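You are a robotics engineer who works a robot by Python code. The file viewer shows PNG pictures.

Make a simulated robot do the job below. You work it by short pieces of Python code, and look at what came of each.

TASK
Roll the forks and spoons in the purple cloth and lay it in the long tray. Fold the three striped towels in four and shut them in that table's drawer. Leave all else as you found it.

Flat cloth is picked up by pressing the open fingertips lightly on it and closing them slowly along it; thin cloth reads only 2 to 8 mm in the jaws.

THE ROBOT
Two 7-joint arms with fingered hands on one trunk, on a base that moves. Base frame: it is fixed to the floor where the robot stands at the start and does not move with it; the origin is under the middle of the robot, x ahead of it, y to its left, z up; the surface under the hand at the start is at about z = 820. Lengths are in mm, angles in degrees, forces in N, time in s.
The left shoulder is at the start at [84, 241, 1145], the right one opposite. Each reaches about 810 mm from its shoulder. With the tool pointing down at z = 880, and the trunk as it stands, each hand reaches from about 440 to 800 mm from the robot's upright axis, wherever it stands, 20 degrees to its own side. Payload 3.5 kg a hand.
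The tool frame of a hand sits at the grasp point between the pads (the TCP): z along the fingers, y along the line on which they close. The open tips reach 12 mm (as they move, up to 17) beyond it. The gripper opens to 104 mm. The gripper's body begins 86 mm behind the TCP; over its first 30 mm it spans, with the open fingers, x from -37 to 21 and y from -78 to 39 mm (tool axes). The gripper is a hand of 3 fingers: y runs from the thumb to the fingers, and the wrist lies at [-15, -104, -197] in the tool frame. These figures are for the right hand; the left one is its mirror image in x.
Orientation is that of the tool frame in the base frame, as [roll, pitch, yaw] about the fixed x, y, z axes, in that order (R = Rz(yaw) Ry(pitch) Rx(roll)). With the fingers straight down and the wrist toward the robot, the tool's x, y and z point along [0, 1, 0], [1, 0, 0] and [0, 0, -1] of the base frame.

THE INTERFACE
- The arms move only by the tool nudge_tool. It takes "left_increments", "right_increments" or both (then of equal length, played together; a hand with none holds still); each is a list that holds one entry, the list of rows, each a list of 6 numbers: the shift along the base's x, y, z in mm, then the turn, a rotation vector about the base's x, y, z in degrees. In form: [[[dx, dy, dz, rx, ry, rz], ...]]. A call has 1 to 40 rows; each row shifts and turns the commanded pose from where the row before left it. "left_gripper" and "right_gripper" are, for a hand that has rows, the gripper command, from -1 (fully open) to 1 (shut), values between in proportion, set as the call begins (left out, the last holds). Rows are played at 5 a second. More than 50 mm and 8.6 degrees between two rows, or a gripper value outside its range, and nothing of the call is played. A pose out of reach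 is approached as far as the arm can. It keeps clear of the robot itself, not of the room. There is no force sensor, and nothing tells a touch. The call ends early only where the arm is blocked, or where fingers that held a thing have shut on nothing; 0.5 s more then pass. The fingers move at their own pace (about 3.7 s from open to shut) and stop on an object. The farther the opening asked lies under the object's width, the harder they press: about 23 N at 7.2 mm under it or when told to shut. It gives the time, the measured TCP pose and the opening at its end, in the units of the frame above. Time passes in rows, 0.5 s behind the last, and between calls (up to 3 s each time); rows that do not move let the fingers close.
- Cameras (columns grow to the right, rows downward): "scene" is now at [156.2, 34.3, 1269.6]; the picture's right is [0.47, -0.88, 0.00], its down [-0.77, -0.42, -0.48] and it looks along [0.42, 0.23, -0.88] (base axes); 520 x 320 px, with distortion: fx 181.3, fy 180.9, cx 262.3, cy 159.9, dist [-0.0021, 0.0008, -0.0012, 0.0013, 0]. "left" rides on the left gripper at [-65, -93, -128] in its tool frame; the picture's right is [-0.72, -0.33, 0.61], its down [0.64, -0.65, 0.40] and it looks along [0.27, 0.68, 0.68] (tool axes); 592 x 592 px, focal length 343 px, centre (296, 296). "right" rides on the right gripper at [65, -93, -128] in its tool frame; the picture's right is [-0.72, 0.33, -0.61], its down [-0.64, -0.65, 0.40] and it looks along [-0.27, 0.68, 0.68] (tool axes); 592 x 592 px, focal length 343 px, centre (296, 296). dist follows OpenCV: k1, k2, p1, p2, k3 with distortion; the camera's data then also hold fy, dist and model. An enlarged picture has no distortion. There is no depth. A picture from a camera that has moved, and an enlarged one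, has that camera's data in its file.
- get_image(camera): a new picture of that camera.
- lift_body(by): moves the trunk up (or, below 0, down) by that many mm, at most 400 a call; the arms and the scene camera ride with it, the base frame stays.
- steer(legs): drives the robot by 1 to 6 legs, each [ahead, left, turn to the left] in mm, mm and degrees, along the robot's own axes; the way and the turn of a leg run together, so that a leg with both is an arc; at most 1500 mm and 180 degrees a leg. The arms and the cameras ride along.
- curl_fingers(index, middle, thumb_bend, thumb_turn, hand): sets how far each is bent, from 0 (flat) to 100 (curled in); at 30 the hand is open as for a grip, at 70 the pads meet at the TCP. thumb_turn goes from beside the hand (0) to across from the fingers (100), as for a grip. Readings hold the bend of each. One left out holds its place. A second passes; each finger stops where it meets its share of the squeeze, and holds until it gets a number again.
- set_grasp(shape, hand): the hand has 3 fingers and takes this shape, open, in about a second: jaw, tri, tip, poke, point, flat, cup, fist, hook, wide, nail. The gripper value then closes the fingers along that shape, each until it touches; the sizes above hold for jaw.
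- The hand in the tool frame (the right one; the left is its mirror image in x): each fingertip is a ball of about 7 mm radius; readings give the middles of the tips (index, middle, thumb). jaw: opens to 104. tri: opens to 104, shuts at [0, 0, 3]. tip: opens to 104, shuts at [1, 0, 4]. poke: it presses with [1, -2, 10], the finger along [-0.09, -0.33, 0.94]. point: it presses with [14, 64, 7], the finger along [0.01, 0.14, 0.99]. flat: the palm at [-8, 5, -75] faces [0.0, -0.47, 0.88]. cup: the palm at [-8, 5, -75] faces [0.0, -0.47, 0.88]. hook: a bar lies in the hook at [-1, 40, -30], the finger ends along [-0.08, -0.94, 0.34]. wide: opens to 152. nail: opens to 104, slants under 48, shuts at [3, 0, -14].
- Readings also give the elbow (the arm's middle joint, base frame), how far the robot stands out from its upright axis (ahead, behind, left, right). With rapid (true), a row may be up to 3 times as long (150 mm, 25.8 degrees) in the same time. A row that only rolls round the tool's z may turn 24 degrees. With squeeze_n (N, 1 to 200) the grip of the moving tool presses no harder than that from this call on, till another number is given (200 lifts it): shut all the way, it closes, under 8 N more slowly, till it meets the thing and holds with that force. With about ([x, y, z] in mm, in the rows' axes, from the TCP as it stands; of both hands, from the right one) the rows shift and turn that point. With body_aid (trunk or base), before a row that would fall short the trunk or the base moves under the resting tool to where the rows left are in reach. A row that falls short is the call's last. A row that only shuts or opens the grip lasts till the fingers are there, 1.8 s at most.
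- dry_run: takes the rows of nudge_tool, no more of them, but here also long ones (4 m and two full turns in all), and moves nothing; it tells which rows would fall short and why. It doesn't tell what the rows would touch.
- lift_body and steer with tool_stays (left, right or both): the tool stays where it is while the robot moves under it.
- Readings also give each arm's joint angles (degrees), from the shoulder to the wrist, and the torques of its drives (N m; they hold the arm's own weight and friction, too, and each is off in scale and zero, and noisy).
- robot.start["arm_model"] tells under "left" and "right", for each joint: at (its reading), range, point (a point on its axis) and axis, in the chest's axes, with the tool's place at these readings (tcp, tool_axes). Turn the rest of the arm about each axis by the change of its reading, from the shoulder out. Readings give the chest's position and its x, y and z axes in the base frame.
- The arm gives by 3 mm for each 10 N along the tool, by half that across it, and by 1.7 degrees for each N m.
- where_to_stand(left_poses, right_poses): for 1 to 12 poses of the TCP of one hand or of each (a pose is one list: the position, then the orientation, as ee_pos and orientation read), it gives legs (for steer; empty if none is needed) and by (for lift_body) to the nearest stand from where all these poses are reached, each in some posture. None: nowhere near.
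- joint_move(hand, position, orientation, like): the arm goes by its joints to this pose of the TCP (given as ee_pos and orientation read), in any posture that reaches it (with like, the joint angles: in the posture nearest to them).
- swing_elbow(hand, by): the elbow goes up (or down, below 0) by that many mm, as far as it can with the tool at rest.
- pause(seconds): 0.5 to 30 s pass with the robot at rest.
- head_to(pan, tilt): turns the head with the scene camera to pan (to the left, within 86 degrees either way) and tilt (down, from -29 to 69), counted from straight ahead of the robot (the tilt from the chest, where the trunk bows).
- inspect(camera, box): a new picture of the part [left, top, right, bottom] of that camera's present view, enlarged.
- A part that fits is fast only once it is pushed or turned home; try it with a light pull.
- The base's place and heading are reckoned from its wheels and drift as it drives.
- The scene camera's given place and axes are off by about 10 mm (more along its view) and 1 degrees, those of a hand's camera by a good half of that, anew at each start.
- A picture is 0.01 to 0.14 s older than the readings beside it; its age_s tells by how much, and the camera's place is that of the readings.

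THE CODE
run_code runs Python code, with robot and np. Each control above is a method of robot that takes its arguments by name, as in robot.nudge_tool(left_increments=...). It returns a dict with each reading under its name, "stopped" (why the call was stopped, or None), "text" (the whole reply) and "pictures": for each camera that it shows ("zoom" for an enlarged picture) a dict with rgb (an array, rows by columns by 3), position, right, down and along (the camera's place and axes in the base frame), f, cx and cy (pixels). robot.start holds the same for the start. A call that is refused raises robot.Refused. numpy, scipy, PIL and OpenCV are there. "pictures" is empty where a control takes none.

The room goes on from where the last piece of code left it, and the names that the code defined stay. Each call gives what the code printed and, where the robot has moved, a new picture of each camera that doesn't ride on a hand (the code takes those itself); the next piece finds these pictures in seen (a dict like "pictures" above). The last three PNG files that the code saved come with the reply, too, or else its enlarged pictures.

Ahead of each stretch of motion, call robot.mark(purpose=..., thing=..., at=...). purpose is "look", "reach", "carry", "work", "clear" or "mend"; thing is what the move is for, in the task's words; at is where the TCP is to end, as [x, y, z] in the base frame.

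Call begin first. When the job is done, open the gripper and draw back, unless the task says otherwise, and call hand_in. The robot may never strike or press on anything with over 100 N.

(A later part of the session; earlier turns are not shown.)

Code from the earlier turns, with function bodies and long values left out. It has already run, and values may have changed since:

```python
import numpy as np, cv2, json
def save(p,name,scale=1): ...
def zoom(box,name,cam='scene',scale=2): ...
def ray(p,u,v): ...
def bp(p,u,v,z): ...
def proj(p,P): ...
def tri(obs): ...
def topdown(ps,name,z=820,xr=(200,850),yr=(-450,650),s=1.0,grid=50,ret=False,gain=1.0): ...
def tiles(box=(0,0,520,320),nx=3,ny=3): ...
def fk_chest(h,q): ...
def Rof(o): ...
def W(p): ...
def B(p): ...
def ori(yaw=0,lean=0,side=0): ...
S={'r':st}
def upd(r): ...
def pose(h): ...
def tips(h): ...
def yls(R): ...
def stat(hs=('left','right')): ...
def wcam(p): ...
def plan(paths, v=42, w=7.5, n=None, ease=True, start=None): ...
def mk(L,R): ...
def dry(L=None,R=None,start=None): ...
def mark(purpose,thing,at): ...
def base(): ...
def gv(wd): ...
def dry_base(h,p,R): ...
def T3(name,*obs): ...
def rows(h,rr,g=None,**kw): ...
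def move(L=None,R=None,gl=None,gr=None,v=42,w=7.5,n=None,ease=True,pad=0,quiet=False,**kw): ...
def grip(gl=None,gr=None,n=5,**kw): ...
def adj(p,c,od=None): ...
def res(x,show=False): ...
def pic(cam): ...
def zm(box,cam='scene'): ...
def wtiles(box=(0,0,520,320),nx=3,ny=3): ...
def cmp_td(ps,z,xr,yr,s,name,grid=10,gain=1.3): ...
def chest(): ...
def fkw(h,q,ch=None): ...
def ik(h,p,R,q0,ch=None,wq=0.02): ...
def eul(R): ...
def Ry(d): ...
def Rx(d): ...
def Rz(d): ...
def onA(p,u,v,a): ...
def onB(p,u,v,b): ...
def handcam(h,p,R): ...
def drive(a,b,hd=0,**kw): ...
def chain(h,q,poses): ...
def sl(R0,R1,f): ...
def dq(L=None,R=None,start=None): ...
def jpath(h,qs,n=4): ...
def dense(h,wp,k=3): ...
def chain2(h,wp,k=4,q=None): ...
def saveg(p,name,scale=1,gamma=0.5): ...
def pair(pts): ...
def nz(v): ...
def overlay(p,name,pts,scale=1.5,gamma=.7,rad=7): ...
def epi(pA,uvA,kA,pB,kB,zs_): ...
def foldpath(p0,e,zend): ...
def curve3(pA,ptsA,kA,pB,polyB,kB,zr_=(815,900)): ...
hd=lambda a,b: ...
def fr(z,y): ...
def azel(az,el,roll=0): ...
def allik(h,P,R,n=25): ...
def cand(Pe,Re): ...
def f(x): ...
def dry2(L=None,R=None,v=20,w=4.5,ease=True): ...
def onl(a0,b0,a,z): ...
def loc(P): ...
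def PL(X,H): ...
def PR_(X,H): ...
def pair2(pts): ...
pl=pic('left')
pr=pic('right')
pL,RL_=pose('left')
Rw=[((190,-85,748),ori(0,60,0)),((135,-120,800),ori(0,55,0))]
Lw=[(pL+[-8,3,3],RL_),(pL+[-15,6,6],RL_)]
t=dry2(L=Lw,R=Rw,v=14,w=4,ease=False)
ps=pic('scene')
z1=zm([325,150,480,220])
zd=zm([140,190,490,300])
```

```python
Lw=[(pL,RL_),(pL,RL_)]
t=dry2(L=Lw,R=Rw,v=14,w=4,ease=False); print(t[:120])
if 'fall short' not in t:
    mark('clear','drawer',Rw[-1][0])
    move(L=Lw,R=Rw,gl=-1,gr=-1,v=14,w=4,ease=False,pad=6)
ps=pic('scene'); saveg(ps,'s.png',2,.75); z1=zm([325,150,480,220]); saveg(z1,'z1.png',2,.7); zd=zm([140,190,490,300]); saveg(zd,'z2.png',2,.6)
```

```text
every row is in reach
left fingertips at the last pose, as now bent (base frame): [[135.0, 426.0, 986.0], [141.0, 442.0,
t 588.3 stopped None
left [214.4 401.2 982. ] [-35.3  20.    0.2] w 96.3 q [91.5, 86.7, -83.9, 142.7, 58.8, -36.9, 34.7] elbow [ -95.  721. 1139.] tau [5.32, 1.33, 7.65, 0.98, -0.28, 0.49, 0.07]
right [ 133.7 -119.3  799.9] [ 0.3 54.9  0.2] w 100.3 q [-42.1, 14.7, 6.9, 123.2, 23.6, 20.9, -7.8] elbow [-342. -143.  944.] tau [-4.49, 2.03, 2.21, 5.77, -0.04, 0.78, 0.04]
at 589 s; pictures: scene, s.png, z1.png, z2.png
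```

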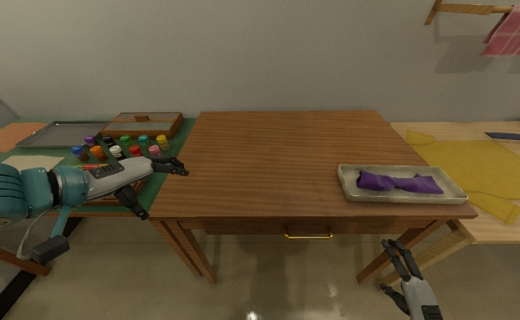

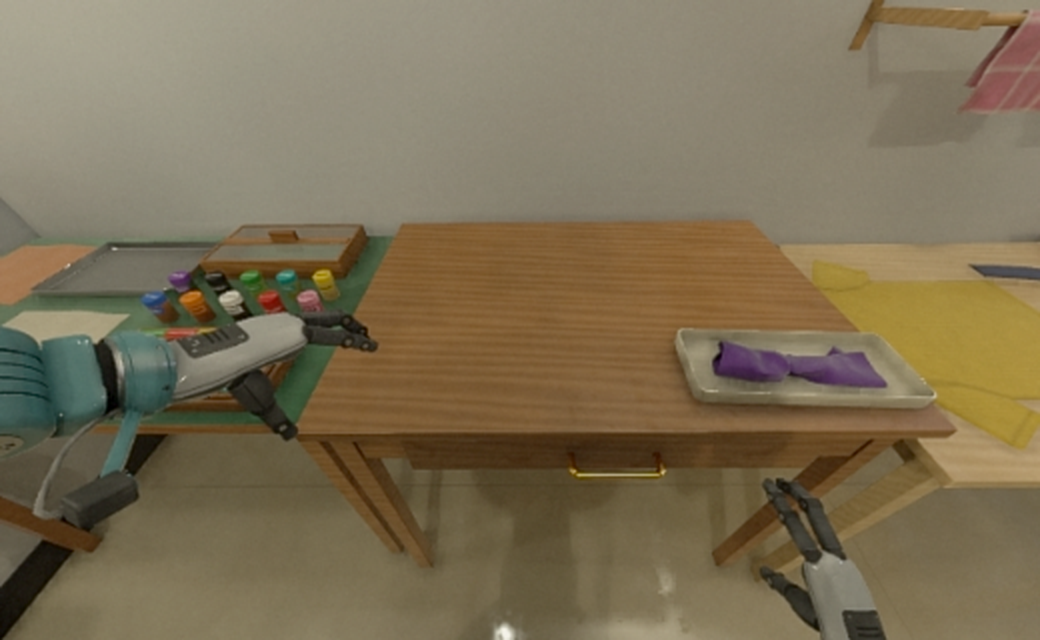

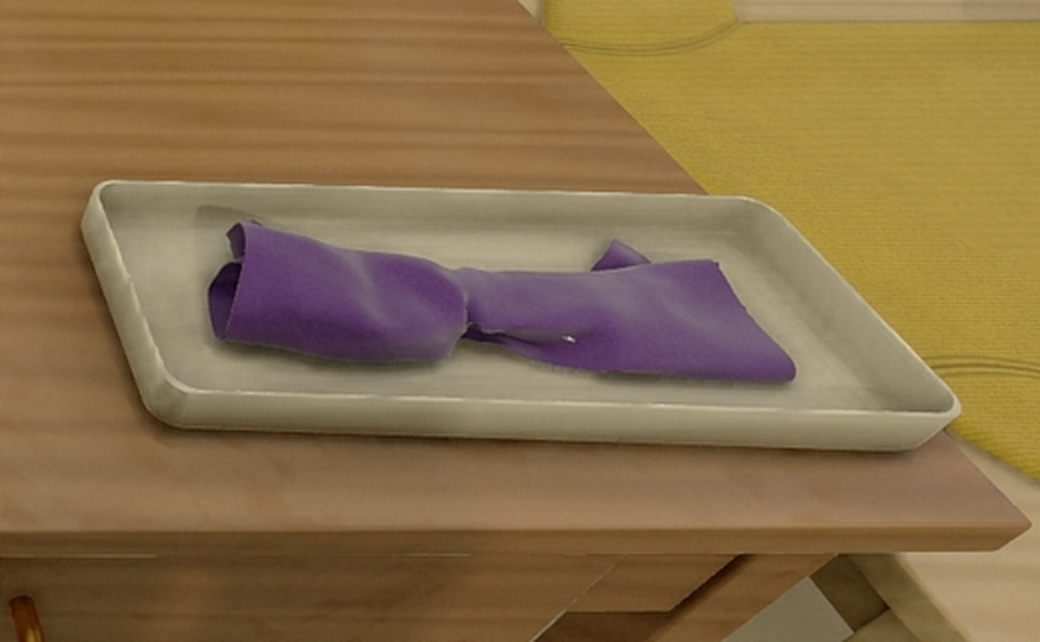

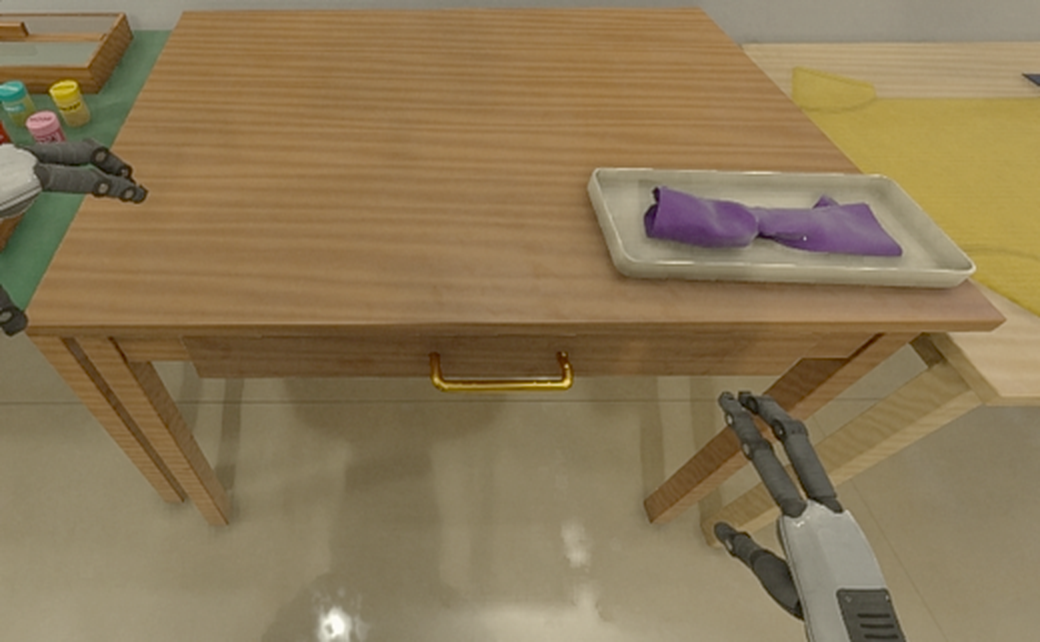

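Request:
hand_in()

```text
Handed in.
```

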